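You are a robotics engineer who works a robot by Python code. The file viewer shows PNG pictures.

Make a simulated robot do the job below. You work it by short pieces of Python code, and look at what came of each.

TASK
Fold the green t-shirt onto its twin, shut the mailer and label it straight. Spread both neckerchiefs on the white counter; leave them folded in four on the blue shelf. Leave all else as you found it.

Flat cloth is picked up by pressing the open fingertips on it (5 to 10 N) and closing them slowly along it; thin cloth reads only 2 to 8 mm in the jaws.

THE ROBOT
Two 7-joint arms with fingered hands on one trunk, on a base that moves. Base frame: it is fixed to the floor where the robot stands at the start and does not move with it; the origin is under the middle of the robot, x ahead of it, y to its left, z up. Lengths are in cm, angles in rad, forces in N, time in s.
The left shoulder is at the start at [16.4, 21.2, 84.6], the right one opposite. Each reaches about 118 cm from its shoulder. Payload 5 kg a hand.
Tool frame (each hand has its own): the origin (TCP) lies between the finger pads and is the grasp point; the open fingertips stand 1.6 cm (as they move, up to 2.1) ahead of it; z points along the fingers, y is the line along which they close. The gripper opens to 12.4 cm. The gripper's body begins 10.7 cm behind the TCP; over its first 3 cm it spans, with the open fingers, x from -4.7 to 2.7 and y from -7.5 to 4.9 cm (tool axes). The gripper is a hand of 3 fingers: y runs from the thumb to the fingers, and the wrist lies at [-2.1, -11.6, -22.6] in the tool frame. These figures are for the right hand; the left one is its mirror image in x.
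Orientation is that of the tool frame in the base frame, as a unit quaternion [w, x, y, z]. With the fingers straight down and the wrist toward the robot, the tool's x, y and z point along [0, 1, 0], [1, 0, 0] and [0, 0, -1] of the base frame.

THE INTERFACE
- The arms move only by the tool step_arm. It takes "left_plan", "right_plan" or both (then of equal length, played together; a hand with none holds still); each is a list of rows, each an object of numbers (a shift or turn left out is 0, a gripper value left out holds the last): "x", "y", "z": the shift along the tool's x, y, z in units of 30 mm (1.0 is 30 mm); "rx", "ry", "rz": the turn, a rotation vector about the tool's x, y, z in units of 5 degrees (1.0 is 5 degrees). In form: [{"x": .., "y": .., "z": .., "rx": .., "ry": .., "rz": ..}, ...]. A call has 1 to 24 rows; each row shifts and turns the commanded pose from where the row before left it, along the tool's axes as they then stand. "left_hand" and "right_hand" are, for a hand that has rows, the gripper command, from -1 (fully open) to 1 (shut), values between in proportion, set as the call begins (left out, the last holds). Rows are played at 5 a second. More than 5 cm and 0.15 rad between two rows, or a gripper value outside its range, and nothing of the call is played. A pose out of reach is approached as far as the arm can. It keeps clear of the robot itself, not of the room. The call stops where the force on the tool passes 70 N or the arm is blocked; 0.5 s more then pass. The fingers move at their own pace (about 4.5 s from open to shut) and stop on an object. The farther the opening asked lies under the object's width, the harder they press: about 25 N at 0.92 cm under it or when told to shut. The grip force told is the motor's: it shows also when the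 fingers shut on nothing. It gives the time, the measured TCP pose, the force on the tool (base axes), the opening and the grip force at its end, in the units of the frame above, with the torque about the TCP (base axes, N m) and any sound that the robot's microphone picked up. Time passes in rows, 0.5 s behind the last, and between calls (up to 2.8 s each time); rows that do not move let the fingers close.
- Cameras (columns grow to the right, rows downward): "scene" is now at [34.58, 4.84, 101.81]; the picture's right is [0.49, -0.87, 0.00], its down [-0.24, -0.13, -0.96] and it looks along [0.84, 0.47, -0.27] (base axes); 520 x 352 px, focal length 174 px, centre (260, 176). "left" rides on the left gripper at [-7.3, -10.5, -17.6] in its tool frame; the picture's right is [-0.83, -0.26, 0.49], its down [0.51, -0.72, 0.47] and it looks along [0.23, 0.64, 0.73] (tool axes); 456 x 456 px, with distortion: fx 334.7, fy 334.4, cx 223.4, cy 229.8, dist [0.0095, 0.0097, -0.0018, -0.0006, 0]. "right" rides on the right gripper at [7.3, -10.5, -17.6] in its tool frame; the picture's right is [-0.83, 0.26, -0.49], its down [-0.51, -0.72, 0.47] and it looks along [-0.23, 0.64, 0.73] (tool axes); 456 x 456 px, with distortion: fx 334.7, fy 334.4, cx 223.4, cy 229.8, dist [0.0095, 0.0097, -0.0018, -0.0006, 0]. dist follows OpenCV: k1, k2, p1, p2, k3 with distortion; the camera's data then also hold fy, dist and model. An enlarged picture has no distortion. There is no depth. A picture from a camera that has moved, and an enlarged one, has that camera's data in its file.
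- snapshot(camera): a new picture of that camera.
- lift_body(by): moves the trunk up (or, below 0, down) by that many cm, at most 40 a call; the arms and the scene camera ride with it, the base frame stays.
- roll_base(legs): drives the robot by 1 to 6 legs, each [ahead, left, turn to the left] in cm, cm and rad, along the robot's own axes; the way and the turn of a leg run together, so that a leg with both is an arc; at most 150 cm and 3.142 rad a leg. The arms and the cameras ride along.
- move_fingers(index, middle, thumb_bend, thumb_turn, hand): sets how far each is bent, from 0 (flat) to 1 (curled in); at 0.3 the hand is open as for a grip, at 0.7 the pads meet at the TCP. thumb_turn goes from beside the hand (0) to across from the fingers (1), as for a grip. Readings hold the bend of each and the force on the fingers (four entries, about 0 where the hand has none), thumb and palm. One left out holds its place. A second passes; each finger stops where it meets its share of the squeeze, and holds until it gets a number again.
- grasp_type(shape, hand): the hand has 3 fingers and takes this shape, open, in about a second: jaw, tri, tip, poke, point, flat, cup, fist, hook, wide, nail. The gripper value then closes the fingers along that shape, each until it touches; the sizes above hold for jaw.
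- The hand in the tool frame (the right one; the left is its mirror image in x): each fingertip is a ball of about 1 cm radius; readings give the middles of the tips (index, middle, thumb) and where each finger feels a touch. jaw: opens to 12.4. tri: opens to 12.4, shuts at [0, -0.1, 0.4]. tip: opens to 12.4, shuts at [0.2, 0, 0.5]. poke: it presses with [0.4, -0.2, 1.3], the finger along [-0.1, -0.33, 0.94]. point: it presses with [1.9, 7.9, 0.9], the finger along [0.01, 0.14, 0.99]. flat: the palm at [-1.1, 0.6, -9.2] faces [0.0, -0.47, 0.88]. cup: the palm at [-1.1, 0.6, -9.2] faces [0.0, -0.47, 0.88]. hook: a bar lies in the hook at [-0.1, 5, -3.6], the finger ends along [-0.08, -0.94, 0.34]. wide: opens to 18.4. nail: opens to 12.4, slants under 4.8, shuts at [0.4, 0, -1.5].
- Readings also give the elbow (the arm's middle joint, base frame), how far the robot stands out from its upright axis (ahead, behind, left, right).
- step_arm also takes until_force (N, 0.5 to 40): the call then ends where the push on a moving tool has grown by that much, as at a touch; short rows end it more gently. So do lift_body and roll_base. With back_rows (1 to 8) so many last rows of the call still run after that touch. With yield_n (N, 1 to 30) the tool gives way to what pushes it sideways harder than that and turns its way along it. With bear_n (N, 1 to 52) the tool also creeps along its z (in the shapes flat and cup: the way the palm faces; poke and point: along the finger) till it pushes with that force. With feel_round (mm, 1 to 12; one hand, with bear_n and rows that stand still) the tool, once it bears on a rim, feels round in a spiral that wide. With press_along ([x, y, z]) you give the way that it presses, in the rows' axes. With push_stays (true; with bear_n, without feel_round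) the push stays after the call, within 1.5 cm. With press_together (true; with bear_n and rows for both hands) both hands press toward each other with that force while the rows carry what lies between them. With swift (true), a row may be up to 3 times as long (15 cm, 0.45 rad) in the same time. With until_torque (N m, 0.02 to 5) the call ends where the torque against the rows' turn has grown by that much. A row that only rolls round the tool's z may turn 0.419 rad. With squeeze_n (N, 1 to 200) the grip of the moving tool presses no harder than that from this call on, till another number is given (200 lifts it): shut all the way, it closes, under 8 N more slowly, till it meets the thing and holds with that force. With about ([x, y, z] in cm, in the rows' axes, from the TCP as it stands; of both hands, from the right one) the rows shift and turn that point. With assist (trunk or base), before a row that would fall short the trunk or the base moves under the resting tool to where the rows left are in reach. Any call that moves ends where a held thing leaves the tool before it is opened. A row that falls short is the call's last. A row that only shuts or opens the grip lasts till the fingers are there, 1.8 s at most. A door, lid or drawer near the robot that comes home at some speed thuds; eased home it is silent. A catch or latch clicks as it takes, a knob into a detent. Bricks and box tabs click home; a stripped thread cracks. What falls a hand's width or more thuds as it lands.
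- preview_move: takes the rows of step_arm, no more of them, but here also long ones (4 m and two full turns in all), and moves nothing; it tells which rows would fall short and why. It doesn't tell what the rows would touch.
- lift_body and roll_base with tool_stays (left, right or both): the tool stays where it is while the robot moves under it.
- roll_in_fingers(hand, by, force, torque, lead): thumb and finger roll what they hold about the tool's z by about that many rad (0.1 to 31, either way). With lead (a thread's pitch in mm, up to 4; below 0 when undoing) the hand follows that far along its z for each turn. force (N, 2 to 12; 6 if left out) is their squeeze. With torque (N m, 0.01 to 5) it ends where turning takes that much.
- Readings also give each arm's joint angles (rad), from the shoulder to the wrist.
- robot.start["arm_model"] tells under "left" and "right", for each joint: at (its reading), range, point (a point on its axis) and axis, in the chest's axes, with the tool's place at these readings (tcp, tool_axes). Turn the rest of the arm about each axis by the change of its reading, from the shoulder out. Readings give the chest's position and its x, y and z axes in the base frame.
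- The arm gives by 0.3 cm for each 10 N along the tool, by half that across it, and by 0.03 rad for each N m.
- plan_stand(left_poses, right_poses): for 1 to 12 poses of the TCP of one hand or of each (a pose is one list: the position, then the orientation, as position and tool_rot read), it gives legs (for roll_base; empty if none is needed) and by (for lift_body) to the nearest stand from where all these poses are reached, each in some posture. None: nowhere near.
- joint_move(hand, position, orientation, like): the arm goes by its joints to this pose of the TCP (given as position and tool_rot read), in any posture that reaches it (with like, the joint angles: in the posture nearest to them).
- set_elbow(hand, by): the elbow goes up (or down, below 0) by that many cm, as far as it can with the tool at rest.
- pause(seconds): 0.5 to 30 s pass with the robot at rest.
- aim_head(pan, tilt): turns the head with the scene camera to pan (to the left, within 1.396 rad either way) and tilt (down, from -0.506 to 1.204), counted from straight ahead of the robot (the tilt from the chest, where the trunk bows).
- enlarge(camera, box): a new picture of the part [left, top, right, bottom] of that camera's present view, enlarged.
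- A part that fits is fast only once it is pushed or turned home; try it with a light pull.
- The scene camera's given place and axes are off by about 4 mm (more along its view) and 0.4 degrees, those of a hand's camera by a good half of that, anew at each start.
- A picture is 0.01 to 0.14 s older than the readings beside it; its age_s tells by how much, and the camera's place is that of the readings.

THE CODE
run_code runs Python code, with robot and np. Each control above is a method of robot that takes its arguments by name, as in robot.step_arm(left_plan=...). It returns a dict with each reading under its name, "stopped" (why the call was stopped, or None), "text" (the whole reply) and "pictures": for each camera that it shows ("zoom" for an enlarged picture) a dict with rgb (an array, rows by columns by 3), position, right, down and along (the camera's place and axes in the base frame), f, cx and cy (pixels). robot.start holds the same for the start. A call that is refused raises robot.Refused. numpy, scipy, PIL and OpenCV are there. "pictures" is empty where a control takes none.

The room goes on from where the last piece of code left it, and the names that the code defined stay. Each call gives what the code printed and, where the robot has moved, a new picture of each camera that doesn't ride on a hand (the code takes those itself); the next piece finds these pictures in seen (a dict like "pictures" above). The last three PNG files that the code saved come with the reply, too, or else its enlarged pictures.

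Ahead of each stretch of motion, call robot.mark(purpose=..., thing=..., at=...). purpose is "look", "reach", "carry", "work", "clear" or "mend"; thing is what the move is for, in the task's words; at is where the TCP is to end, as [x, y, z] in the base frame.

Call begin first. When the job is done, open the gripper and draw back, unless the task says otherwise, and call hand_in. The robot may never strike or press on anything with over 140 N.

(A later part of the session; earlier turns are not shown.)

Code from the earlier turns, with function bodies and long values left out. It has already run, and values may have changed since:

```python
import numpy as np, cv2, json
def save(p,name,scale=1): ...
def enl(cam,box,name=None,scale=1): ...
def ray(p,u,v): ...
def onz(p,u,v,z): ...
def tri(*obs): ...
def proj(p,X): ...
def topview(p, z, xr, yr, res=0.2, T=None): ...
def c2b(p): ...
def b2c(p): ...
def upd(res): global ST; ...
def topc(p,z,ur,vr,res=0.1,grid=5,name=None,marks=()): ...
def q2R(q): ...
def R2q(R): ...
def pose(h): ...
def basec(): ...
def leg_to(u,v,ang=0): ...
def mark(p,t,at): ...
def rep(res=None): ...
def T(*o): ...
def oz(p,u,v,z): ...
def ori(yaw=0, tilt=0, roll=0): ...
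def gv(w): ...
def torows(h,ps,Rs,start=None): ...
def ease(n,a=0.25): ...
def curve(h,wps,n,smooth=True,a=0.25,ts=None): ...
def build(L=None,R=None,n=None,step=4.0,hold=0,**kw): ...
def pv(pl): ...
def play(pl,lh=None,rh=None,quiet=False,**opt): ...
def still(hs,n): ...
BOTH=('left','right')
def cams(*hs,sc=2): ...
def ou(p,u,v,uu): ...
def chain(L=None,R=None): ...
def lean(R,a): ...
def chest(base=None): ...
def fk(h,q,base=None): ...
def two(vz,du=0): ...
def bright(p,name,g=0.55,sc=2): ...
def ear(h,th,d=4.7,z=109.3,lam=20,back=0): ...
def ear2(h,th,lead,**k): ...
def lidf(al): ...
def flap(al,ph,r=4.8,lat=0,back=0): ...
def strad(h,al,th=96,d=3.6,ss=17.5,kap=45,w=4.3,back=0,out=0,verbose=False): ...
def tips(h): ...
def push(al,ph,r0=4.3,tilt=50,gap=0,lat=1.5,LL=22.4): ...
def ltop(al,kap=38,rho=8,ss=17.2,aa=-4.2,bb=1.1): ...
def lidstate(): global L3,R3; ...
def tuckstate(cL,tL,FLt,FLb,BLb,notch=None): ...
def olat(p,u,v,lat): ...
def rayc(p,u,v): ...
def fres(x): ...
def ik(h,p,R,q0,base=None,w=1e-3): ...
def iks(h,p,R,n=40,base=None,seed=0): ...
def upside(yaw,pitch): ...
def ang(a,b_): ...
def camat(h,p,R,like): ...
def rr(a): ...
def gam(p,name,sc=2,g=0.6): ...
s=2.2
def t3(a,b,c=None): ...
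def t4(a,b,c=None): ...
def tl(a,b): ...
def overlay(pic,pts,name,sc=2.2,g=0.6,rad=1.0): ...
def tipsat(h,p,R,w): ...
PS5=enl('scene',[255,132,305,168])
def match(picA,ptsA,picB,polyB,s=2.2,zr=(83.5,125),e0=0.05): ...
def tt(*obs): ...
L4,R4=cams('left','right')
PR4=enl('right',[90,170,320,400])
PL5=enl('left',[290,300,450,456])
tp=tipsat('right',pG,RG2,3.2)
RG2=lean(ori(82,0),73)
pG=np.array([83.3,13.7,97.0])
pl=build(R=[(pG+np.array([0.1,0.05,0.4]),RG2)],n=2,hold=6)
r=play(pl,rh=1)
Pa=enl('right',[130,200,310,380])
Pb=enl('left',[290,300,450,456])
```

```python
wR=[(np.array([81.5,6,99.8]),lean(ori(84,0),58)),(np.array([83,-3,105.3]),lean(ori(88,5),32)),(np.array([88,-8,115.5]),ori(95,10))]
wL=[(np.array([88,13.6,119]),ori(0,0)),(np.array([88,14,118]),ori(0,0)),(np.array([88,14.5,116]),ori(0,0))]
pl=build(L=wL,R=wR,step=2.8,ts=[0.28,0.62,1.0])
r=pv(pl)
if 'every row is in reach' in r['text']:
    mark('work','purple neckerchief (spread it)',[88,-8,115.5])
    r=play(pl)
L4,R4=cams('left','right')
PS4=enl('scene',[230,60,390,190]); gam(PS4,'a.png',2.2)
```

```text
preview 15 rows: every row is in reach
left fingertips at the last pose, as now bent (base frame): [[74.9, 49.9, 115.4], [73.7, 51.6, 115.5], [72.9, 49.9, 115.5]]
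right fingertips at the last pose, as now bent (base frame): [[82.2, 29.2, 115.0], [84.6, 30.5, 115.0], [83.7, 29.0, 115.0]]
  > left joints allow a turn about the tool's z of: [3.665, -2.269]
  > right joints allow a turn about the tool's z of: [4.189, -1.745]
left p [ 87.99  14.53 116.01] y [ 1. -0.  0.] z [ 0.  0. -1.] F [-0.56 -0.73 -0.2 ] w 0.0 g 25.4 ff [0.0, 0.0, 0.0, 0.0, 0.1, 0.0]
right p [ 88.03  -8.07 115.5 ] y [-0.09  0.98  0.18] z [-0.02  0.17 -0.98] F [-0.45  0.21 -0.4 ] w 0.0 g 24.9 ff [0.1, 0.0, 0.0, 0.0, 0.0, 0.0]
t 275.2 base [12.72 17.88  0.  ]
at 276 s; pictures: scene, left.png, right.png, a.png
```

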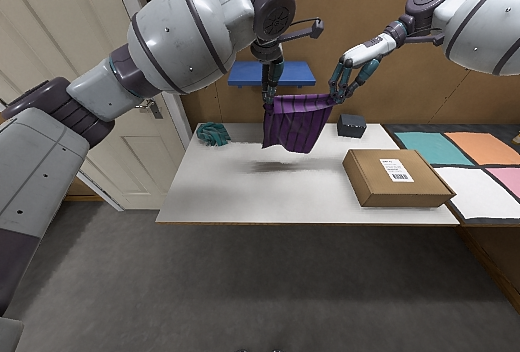

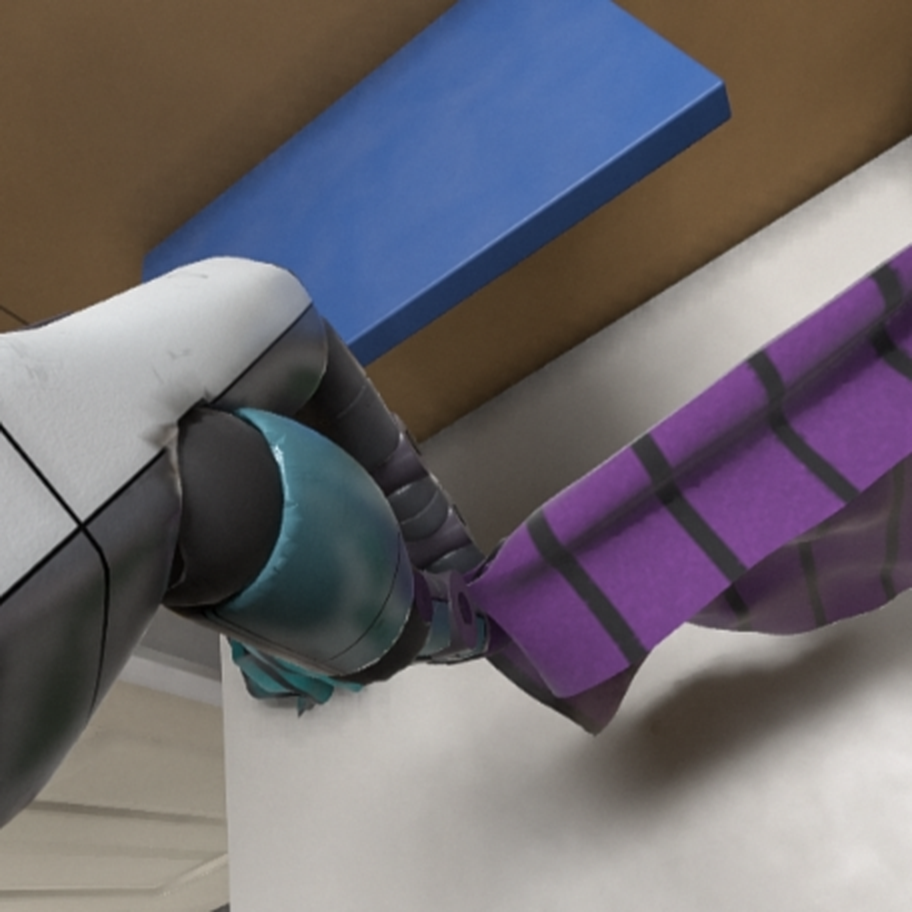

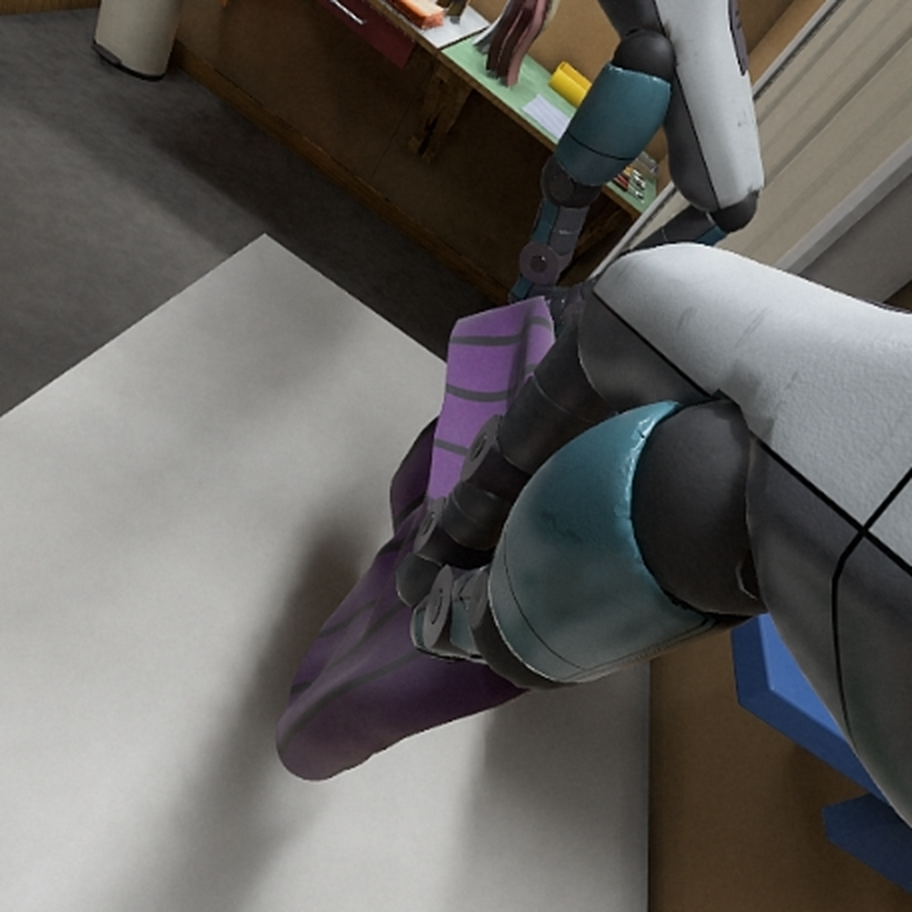

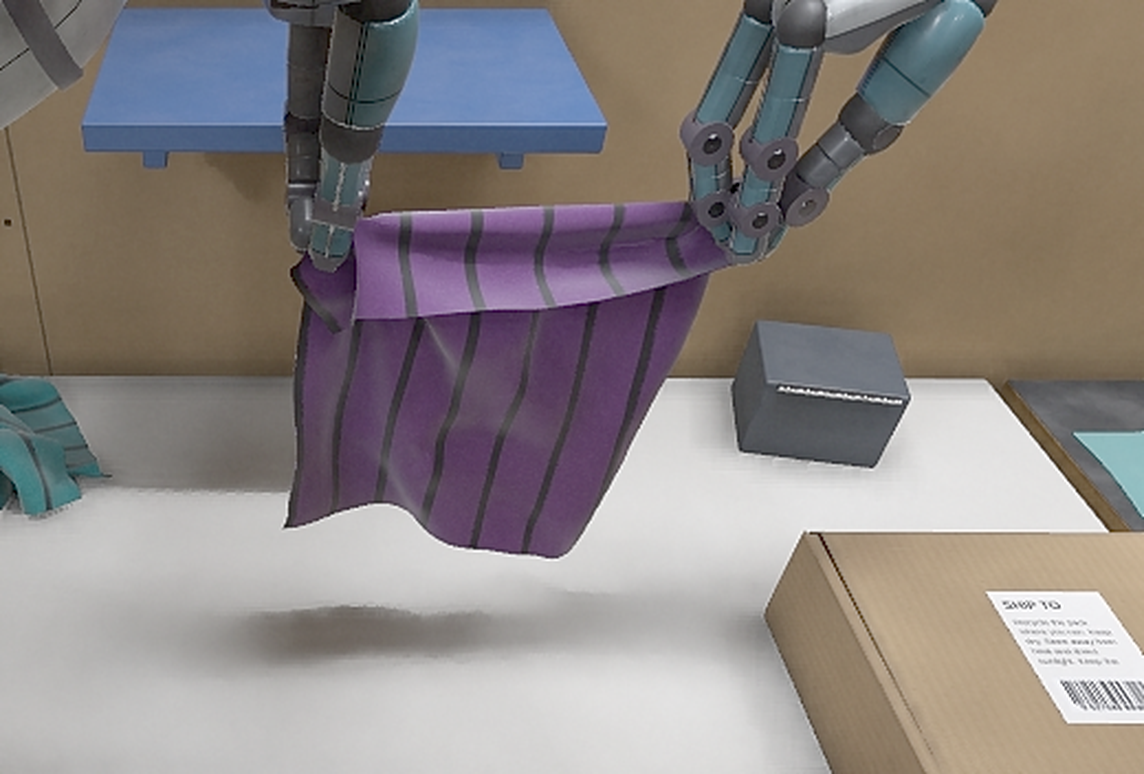

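```python
PL4=enl('left',[200,220,400,420]); gam(PL4,'b.png',2.2)
PS5=enl('scene',[250,85,300,125]); gam(PS5,'a.png',2.2)
k=s/2
print('flap',tt((PS4,357,318),(L4,560*k,697*k)),tt((PS4,413,315),(L4,637*k,660*k)),tt((PS4,478,308),(L4,737*k,575*k)),tt((PS4,548,305),(L4,850*k,500*k)))
print('A',tt((PS4,284,527),(L4,597*k,737*k)))
print('bottom right',tt((PS4,558,557),(R4,310*k,778*k)))
```

```text
flap (array([ 85.3,  13.5, 111.7]), [0.06, 0.06]) (array([ 85.2,  10.5, 111.9]), [0.04, 0.04]) (array([ 86.3,   6.7, 111.6]), [0.26, 0.26]) (array([ 86.8,   2.7, 111.6]), [0.35, 0.35])
A (array([88.4, 17.2, 94.7]), [0.15, 0.15])
bottom right (array([92.8, -3.1, 88.5]), [0.33, 0.33])
at 279 s; pictures: b.png, a.png
```

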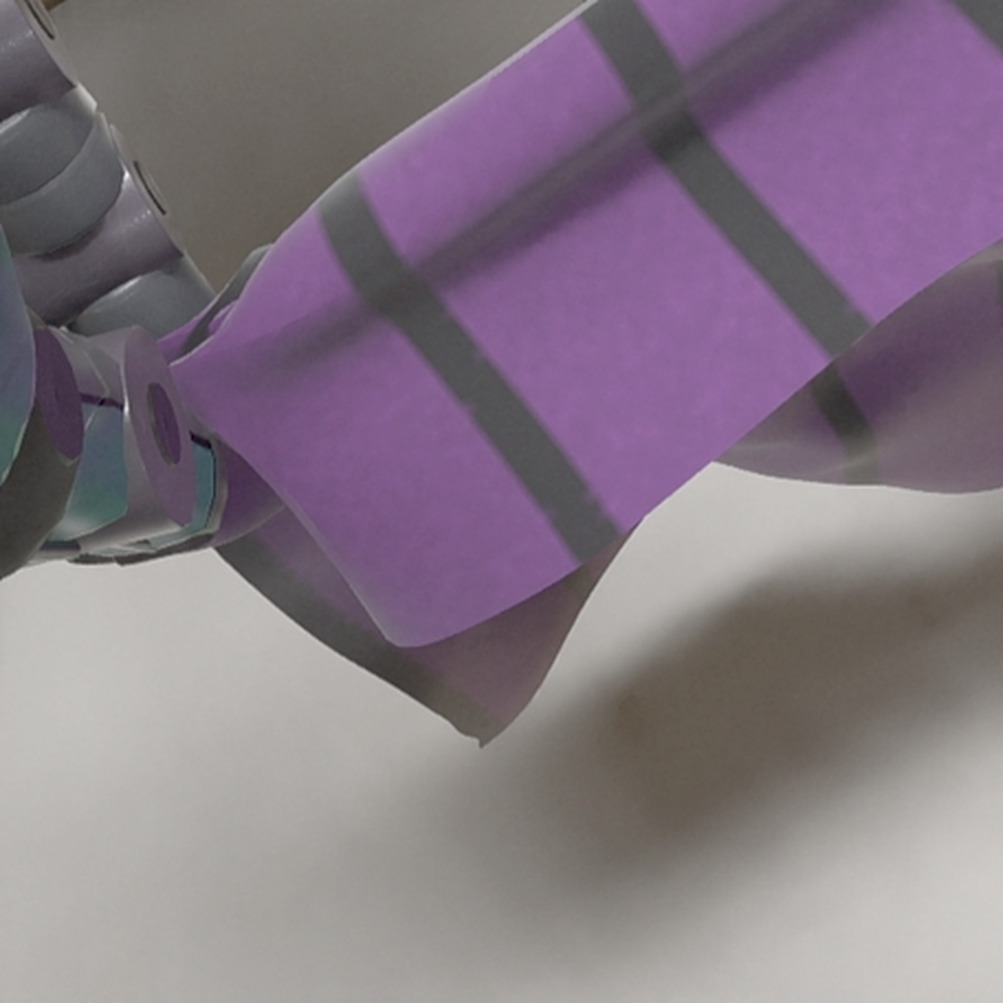

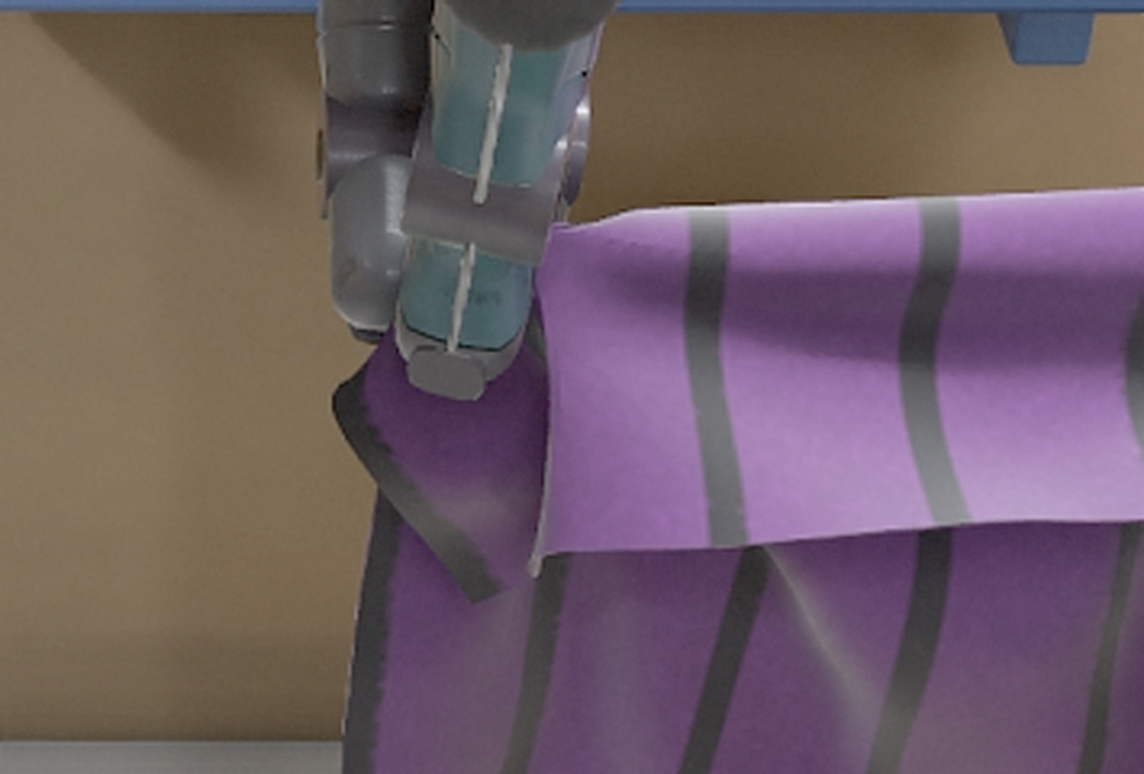

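```python
wR=[(np.array([93,-11.4,113]),ori(85,10))]
wL=[(np.array([93.5,10.5,108]),ori(0,0))]
pl=build(L=wL,R=wR,step=2.2)
r=pv(pl)
chain(L=wL+[(np.array([80.5,12.5,92.5]),ori(0,-10)),(np.array([70.5,14,90]),ori(0,-20)),(np.array([70.5,14,86.2]),ori(0,-20))],R=wR+[(np.array([77,-9.5,95]),ori(95,12)),(np.array([66,-8,88.5]),ori(105,15)),(np.array([65.5,-8,86.2]),ori(105,15))])
if 'every row is in reach' in r['text']:
    mark('work','purple neckerchief (spread it)',[68,3,86])
    r=play(pl)
L4,R4=cams('left','right')
PS4=enl('scene',[240,80,380,190]); gam(PS4,'a.png',2.2)
```

```text
preview 6 rows: every row is in reach
left fingertips at the last pose, as now bent (base frame): [[81.6, 48.5, 107.4], [80.4, 50.2, 107.5], [79.6, 48.5, 107.5]]
right fingertips at the last pose, as now bent (base frame): [[88.4, 28.7, 112.6], [90.6, 29.5, 112.5], [89.7, 28.1, 112.5]]
every row is in reach
left fingertips at the last pose, as now bent (base frame): [[59.0, 41.9, 85.3], [57.9, 43.6, 85.6], [57.2, 41.9, 86.1]]
right fingertips at the last pose, as now bent (base frame): [[62.0, 20.0, 85.8], [63.8, 21.5, 85.7], [63.4, 19.9, 85.6]]
  > left joints allow a turn about the tool's z of: [2.967, -2.443]
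  > right joints allow a turn about the tool's z of: [4.189, -1.745]
left p [ 93.49  10.53 108.01] y [ 1.    0.01 -0.  ] z [-0. -0. -1.] F [-0.42 -0.69  0.1 ] w 0.0 g 25.1 ff [0.0, 0.0, 0.0, 0.0, 0.1, 0.0]
right p [ 93.   -11.37 112.99] y [0.08 0.98 0.17] z [ 0.02  0.17 -0.99] F [-0.31  0.03  0.1 ] w 0.0 g 25.3 ff [0.0, 0.0, 0.0, 0.1, 0.0, 0.0]
t 283.9 base [12.72 17.88  0.  ]
at 285 s; pictures: scene, left.png, right.png, a.png
```

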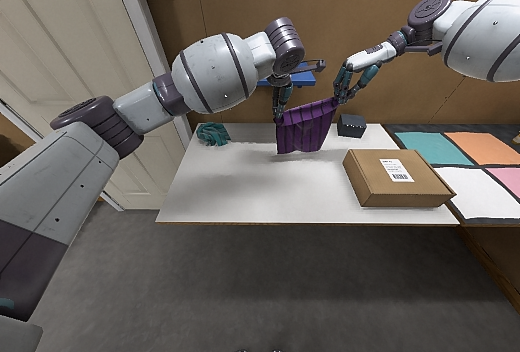

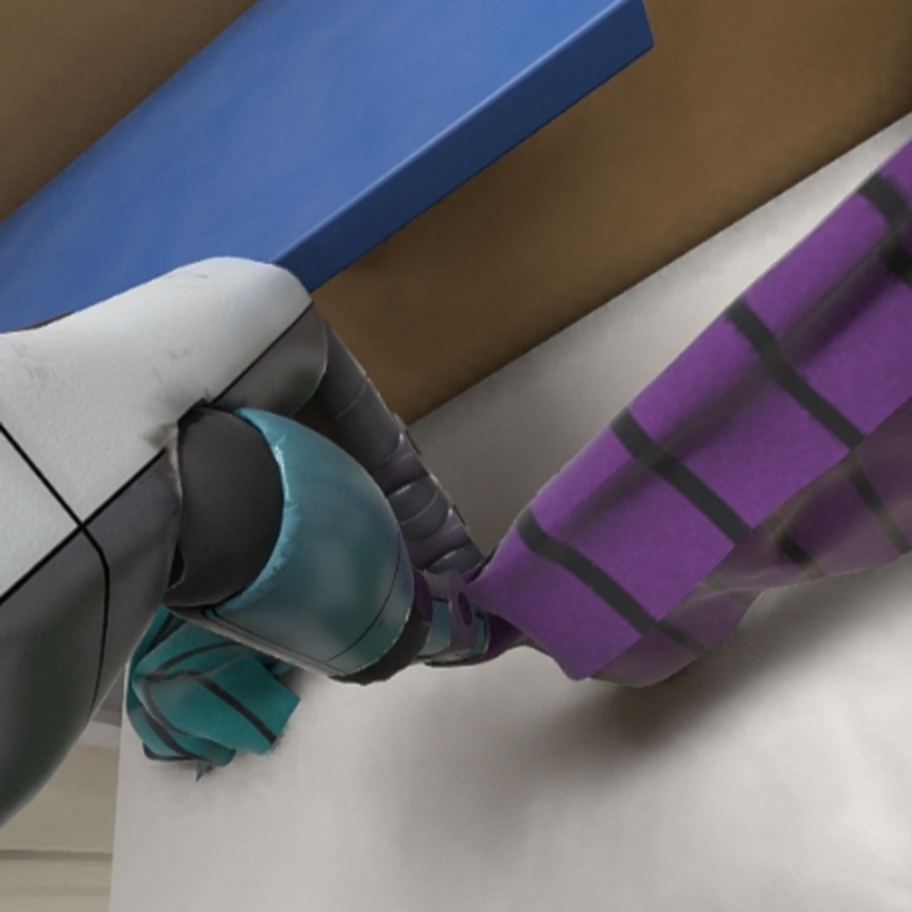

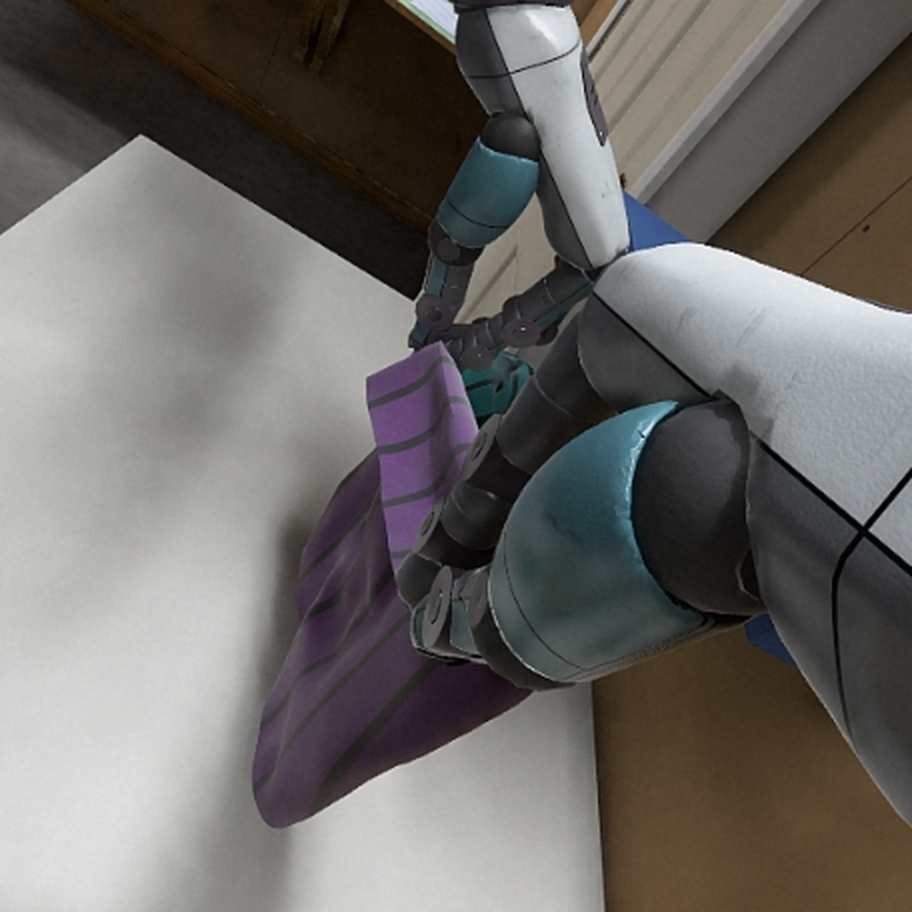

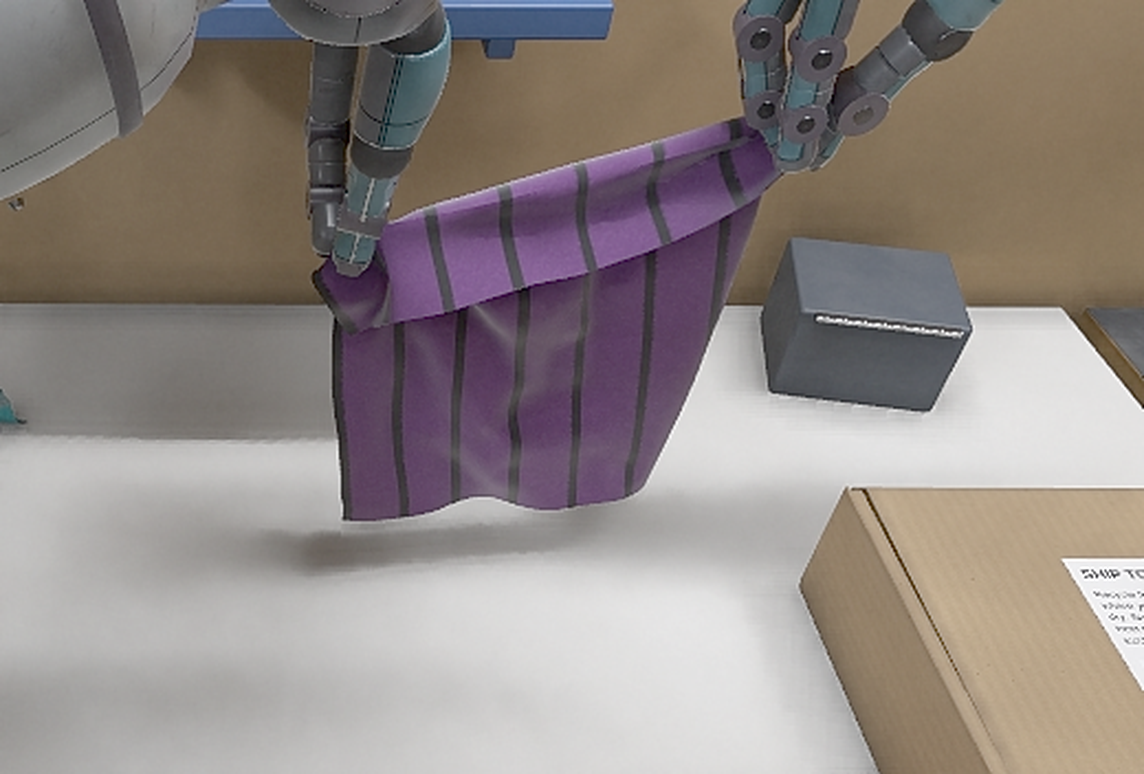

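```python
print([np.round(oz(R4,a/2,b/2,87),1) for a,b in ((275,828),(400,760),(530,690))])
wR=[(np.array([90.5,-11.4,108]),ori(80,22)),(np.array([79,-9.8,97]),ori(74,30))]
wL=[(np.array([91.5,10.6,103.5]),ori(0,-3)),(np.array([82,12.3,94]),ori(0,-10))]
pl=build(L=wL,R=wR,step=2.2)
r=pv(pl)
chain(L=wL+[(np.array([70.5,14,90]),ori(0,-20)),(np.array([70.5,14,86.2]),ori(0,-20))],R=wR+[(np.array([66,-7.8,89]),ori(70,28)),(np.array([65.5,-7.8,86.5]),ori(70,28))])
if 'every row is in reach' in r['text']:
    r=play(pl)
L4,R4=cams('left','right')
PS4=enl('scene',[240,110,380,210]); gam(PS4,'a.png',2.2)
```

```text
[array([ 97.4, -10.9,  87. ]), array([104.6,  -4.7,  87. ]), array([115.5,   4.6,  87. ])]
preview 15 rows: every row is in reach
left fingertips at the last pose, as now bent (base frame): [[70.3, 45.4, 93.2], [69.1, 47.0, 93.4], [68.4, 45.4, 93.7]]
right fingertips at the last pose, as now bent (base frame): [[75.0, 24.6, 96.8], [77.3, 25.0, 96.7], [76.1, 23.9, 96.4]]
every row is in reach
left fingertips at the last pose, as now bent (base frame): [[59.0, 42.1, 85.3], [57.9, 43.7, 85.6], [57.2, 42.1, 86.0]]
right fingertips at the last pose, as now bent (base frame): [[61.9, 20.9, 86.3], [64.2, 21.1, 86.2], [63.0, 20.0, 85.9]]
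  > left joints allow a turn about the tool's z of: [4.014, -1.92]
  > right joints allow a turn about the tool's z of: [0.524, -2.269]
left p [82.03 12.35 93.97] y [ 0.99 -0.01 -0.17] z [-0.17  0.   -0.99] F [-0.24 -0.99 -0.1 ] w 0.0 g 24.8 ff [0.1, 0.0, 0.0, 0.0, 0.0, 0.0]
right p [79.   -9.68 97.03] y [0.24 0.83 0.5 ] z [ 0.13  0.48 -0.87] F [-0.39 -0.37  0.4 ] w 0.0 g 24.8 ff [0.1, 0.0, 0.0, 0.0, 0.1, 0.0]
t 289.1 base [12.72 17.88  0.  ]
at 290 s; pictures: scene, left.png, right.png, a.png
```

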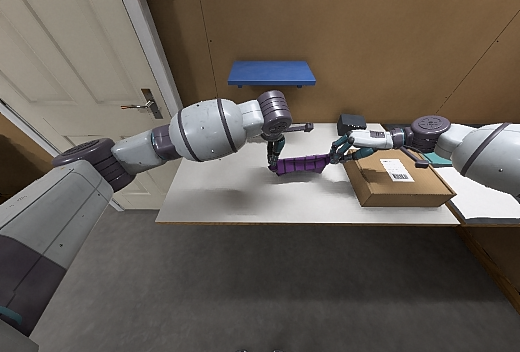

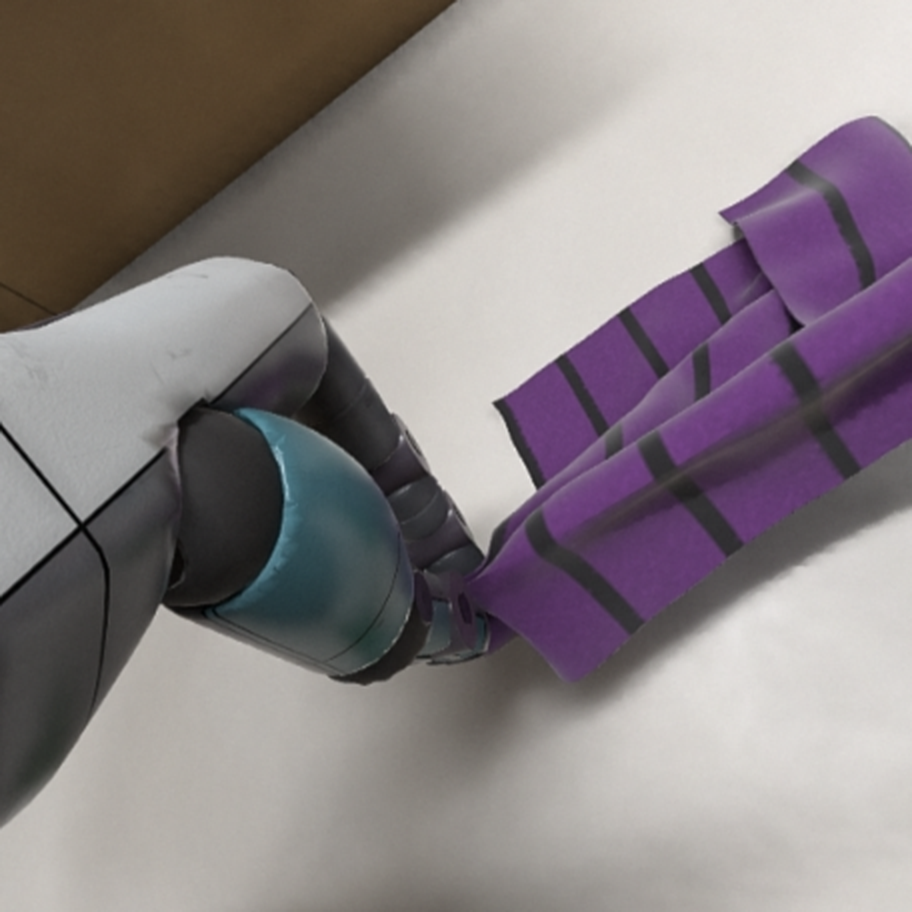

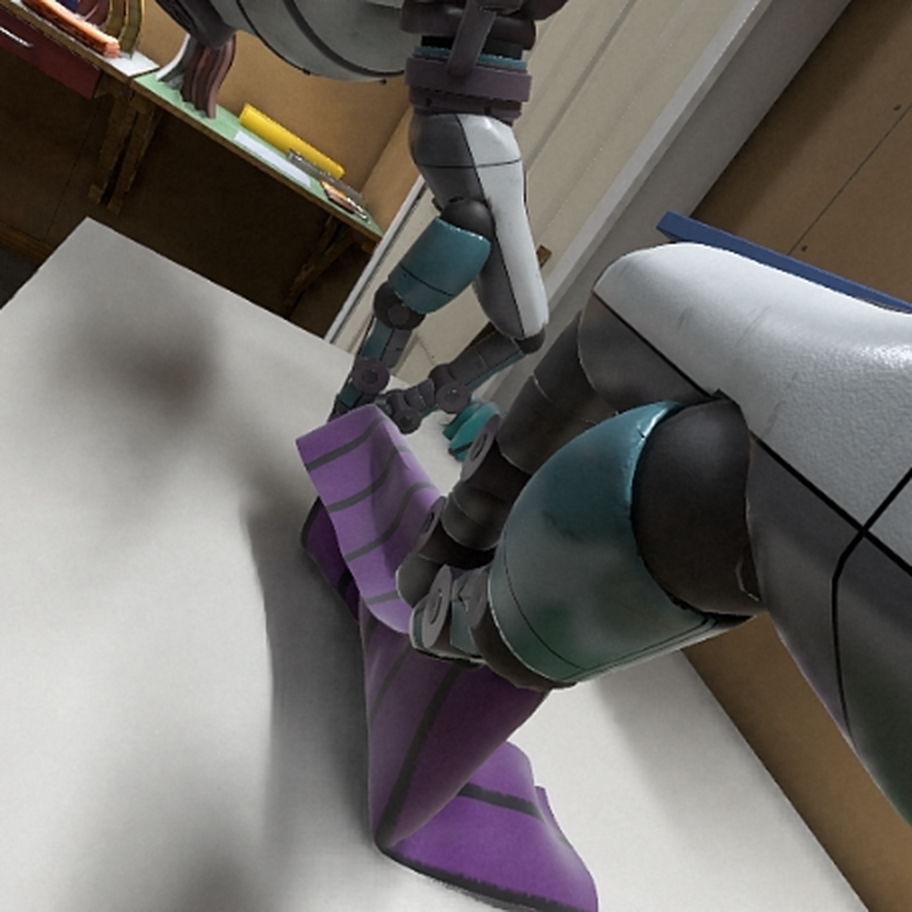

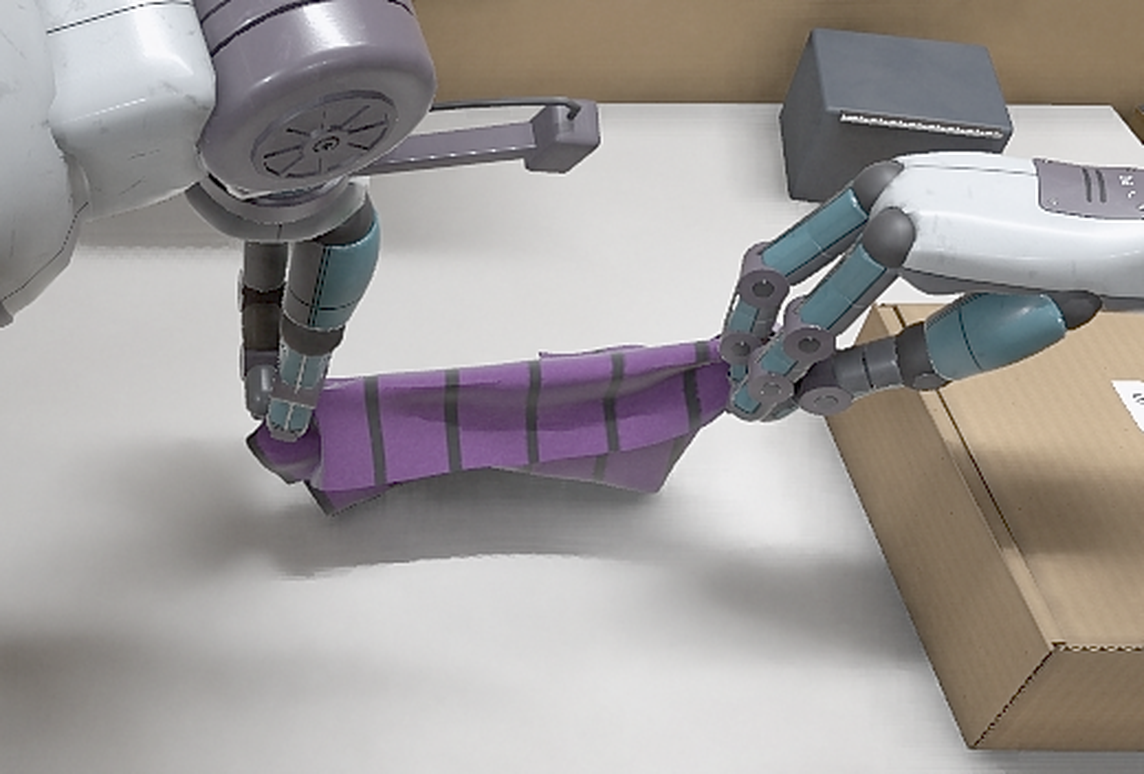

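```python
wR=[(np.array([68.5,-8.1,89.8]),ori(70,28)),(np.array([65.6,-7.8,88.0]),ori(70,28)),(np.array([65.5,-7.8,86.6]),ori(70,28))]
wL=[(np.array([73,13.7,90.5]),ori(0,-17)),(np.array([70.3,14,89.3]),ori(0,-22)),(np.array([70.6,14,86.6]),ori(0,-22))]
pl=build(L=wL,R=wR,step=2.0,ts=[0.62,0.82,1.0])
r=pv(pl)
if 'every row is in reach' in r['text']:
    r=play(pl,until_force=6)
L4,R4=cams('left','right')
PS4=enl('scene',[240,130,380,230]); gam(PS4,'a.png',2.2)
```

```text
preview 14 rows: every row is in reach
left fingertips at the last pose, as now bent (base frame): [[59.0, 42.0, 85.7], [57.9, 43.7, 86.0], [57.2, 42.0, 86.5]]
right fingertips at the last pose, as now bent (base frame): [[62.0, 20.8, 86.3], [64.3, 21.0, 86.2], [63.1, 19.9, 85.9]]
  > left joints allow a turn about the tool's z of: [4.189, -1.745]
  > right joints allow a turn about the tool's z of: [0.524, -2.793]
left p [70.54 13.88 86.6 ] y [ 0.93  0.   -0.37] z [-0.37  0.   -0.93] F [ 0.5  -0.12  0.  ] w 0.0 g 24.7 ff [0.0, 0.0, 0.0, 0.0, 0.1, 0.0]
right p [65.52 -7.76 86.58] y [0.3  0.83 0.47] z [ 0.16  0.44 -0.88] F [-0.31  0.03 -0.2 ] w 0.0 g 25.3 ff [0.0, 0.0, 0.1, 0.1, 0.0, 0.0]
t 297.7 base [12.72 17.88  0.  ]
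at 299 s; pictures: scene, left.png, right.png, a.png
```

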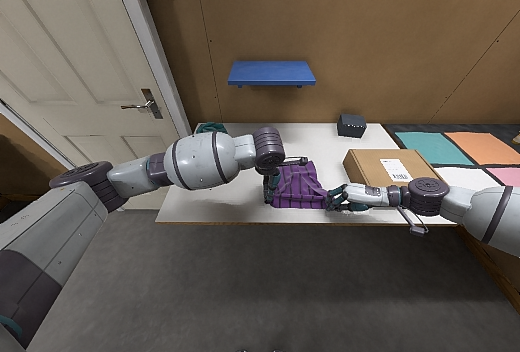

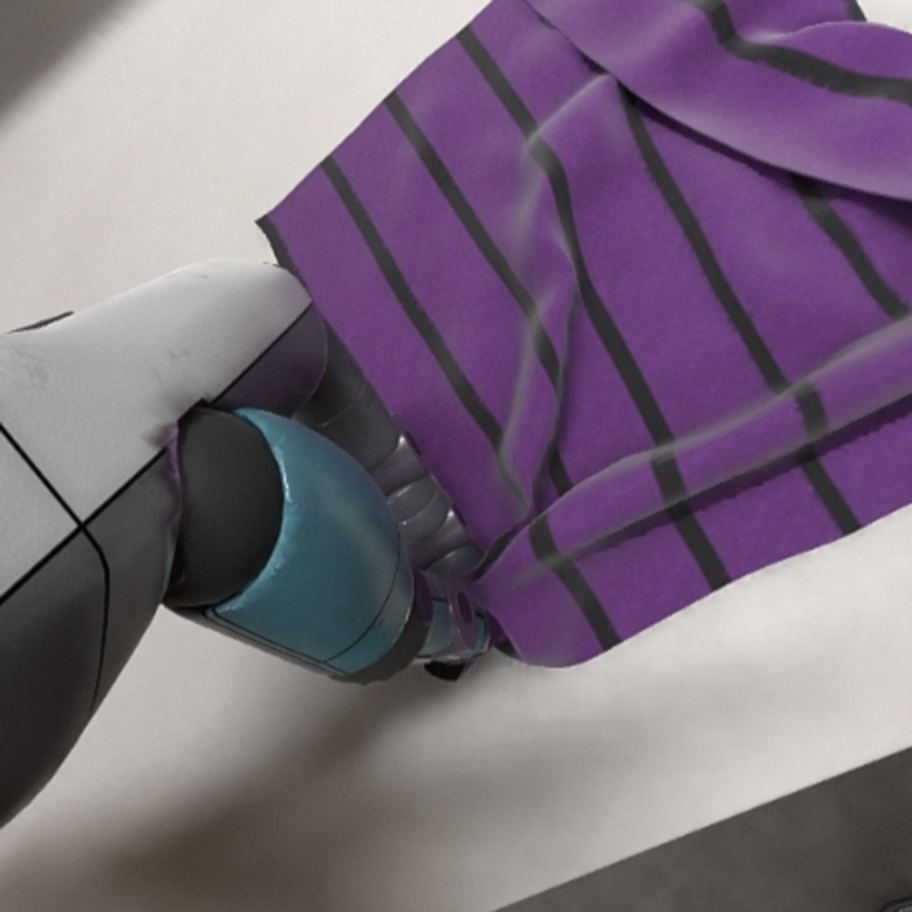

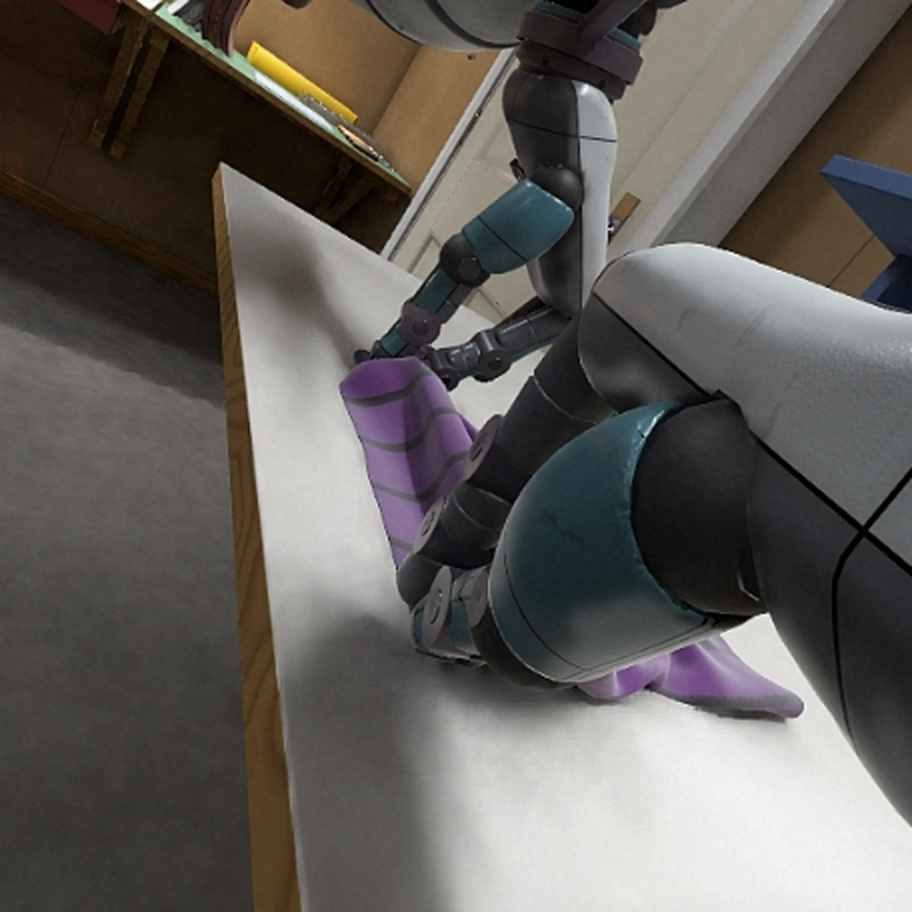

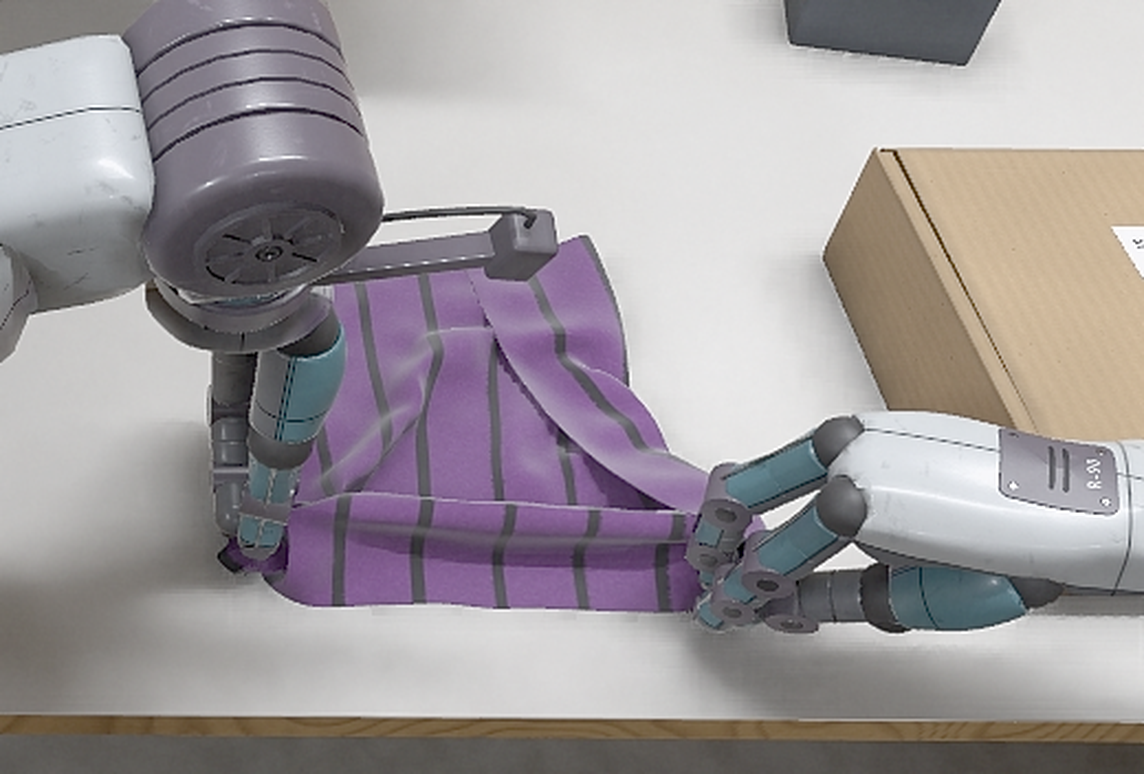

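```python
mark('clear','purple neckerchief',[70,19,95])
r=play(still(BOTH,5),lh=gv(3.2),rh=gv(2.6),quiet=True)
wR=[(np.array([65.3,-8.8,88.5]),ori(70,28)),(np.array([68,-11,94]),ori(62,18)),(np.array([76,-11,98]),ori(50,5))]
wL=[(np.array([70.6,14.3,89]),ori(0,-20)),(np.array([70,21,96]),ori(-15,-8))]
pl=build(L=wL,R=wR,step=2.6)
r=pv(pl)
if 'every row is in reach' in r['text']:
    r=play(pl)
L4,R4=cams('left','right')
PS4=enl('scene',[240,135,360,220]); gam(PS4,'a.png',2.2)
```

```text
preview 10 rows: every row is in reach
left fingertips at the last pose, as now bent (base frame): [[57.5, 47.9, 95.1], [57.0, 50.3, 95.2], [52.2, 47.9, 96.1]]
right fingertips at the last pose, as now bent (base frame): [[73.5, 24.2, 97.7], [75.7, 23.5, 97.7], [73.0, 19.4, 97.5]]
  > left joints allow a turn about the tool's z of: [4.189, -1.745]
  > right joints allow a turn about the tool's z of: [2.793, -3.142]
left p [70.07 21.1  96.06] y [ 0.96 -0.26 -0.14] z [-0.14  0.04 -0.99] F [-0.43 -0.46 -0.1 ] w 3.33 g 0.0 ff [0.0, 0.0, 0.0, 0.1, 0.1, 0.1]
right p [ 75.97 -10.98  97.99] y [0.64 0.76 0.08] z [ 0.05  0.06 -1.  ] F [ 0.19 -0.31 -0.6 ] w 2.68 g 0.0 ff [0.0, 0.0, 0.0, 0.0, 0.0, 0.0]
t 303.0 base [12.72 17.88  0.  ]
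at 303 s; pictures: scene, left.png, right.png, a.png
```

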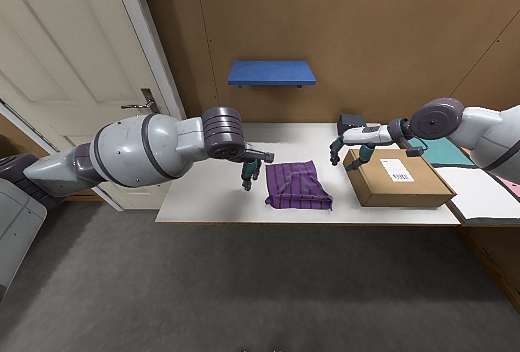

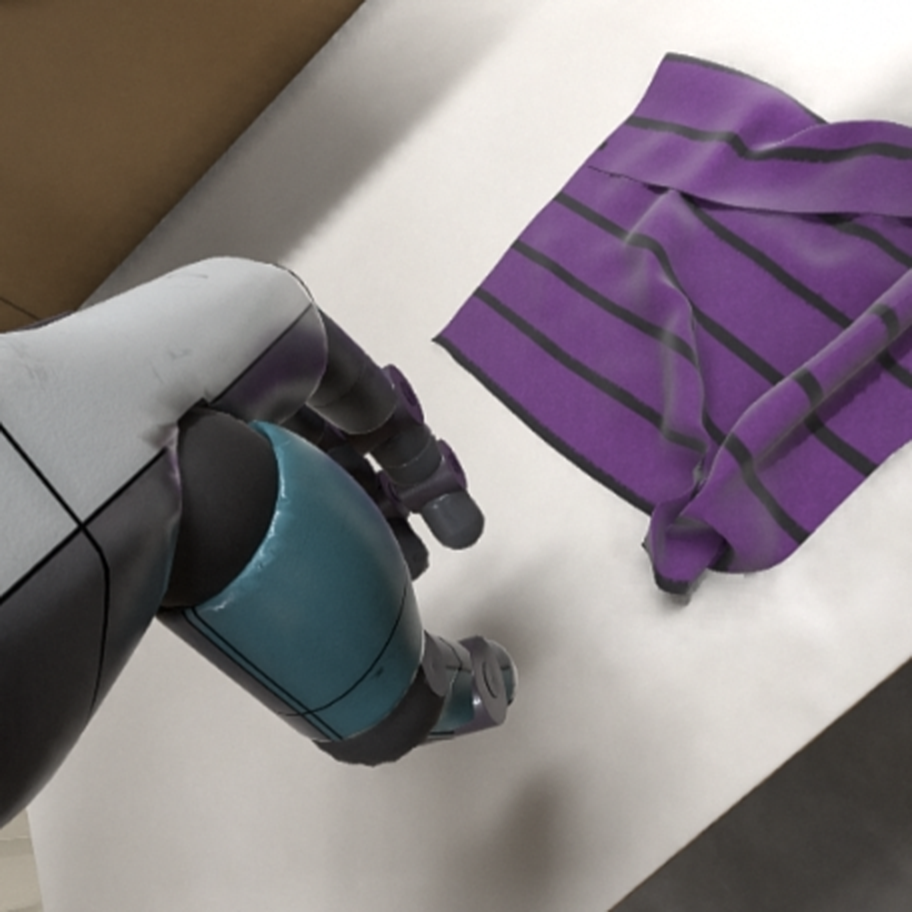

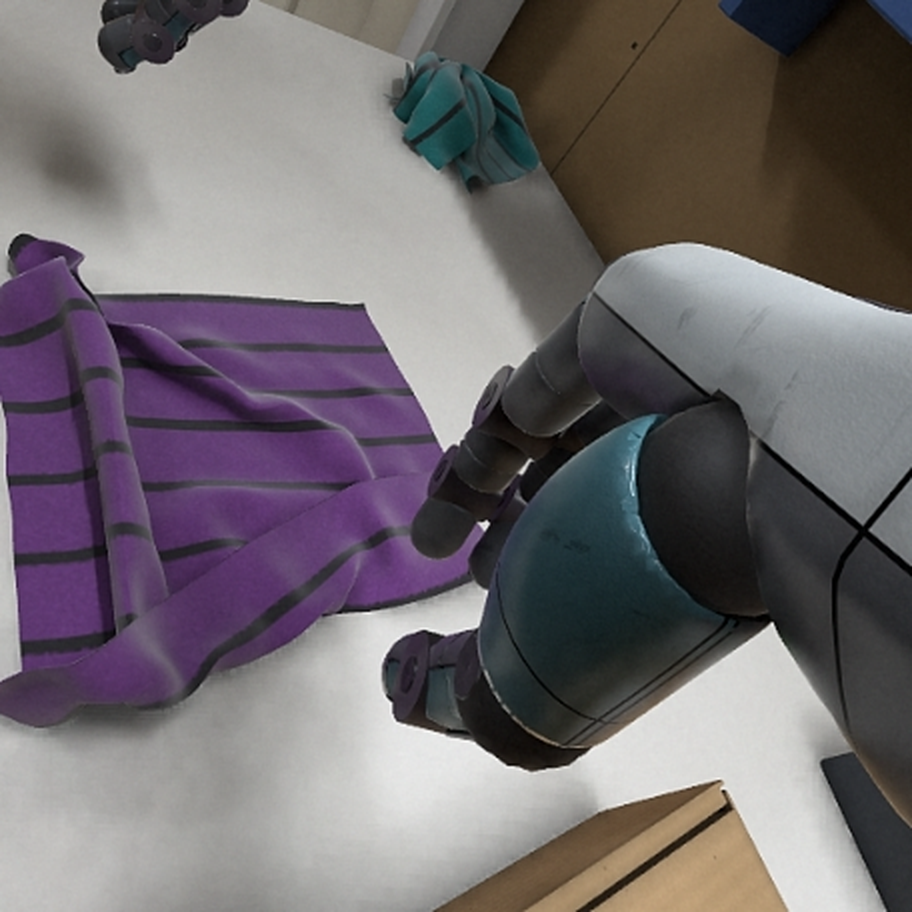

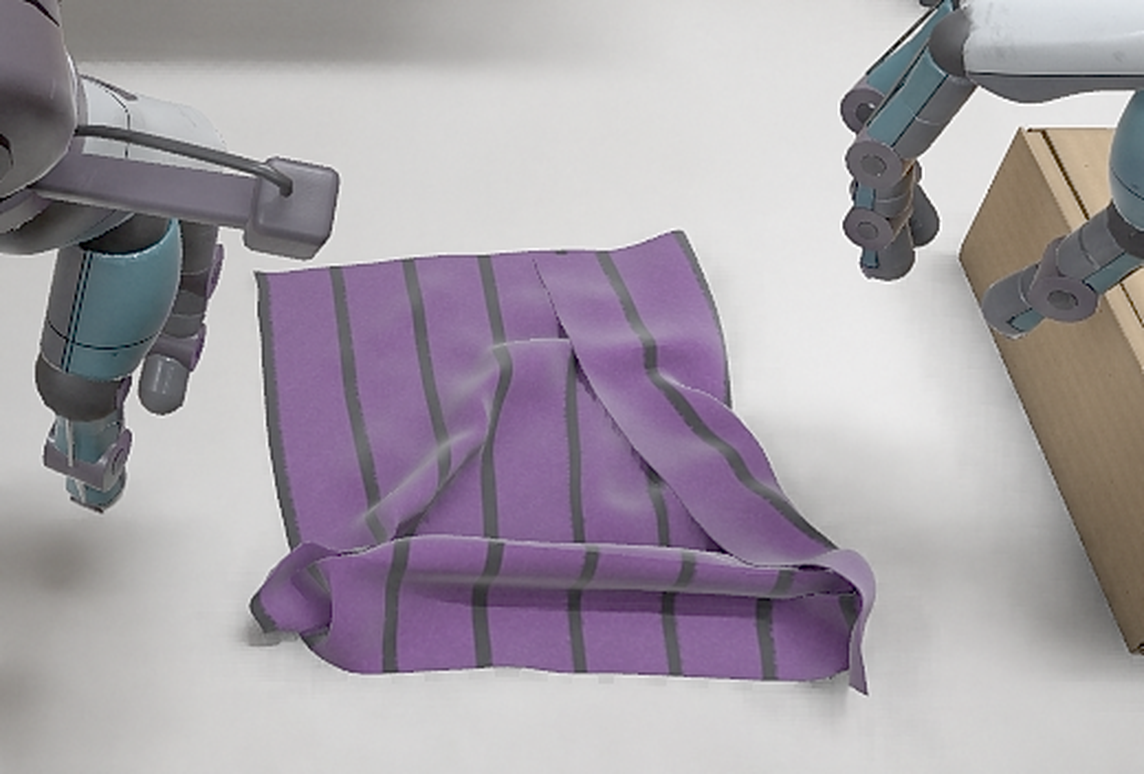

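```python
topc(PS4,84.3,(60,100),(-16,24),res=0.04,grid=2,name='a.png')
PL4=enl('left',[290,215,410,335]); gam(PL4,'b.png',2.2)
PS5=enl('scene',[258,186,294,214]); gam(PS5,'c.png',2.2)
```

```text
at 303 s; pictures: a.png, b.png, c.png
```

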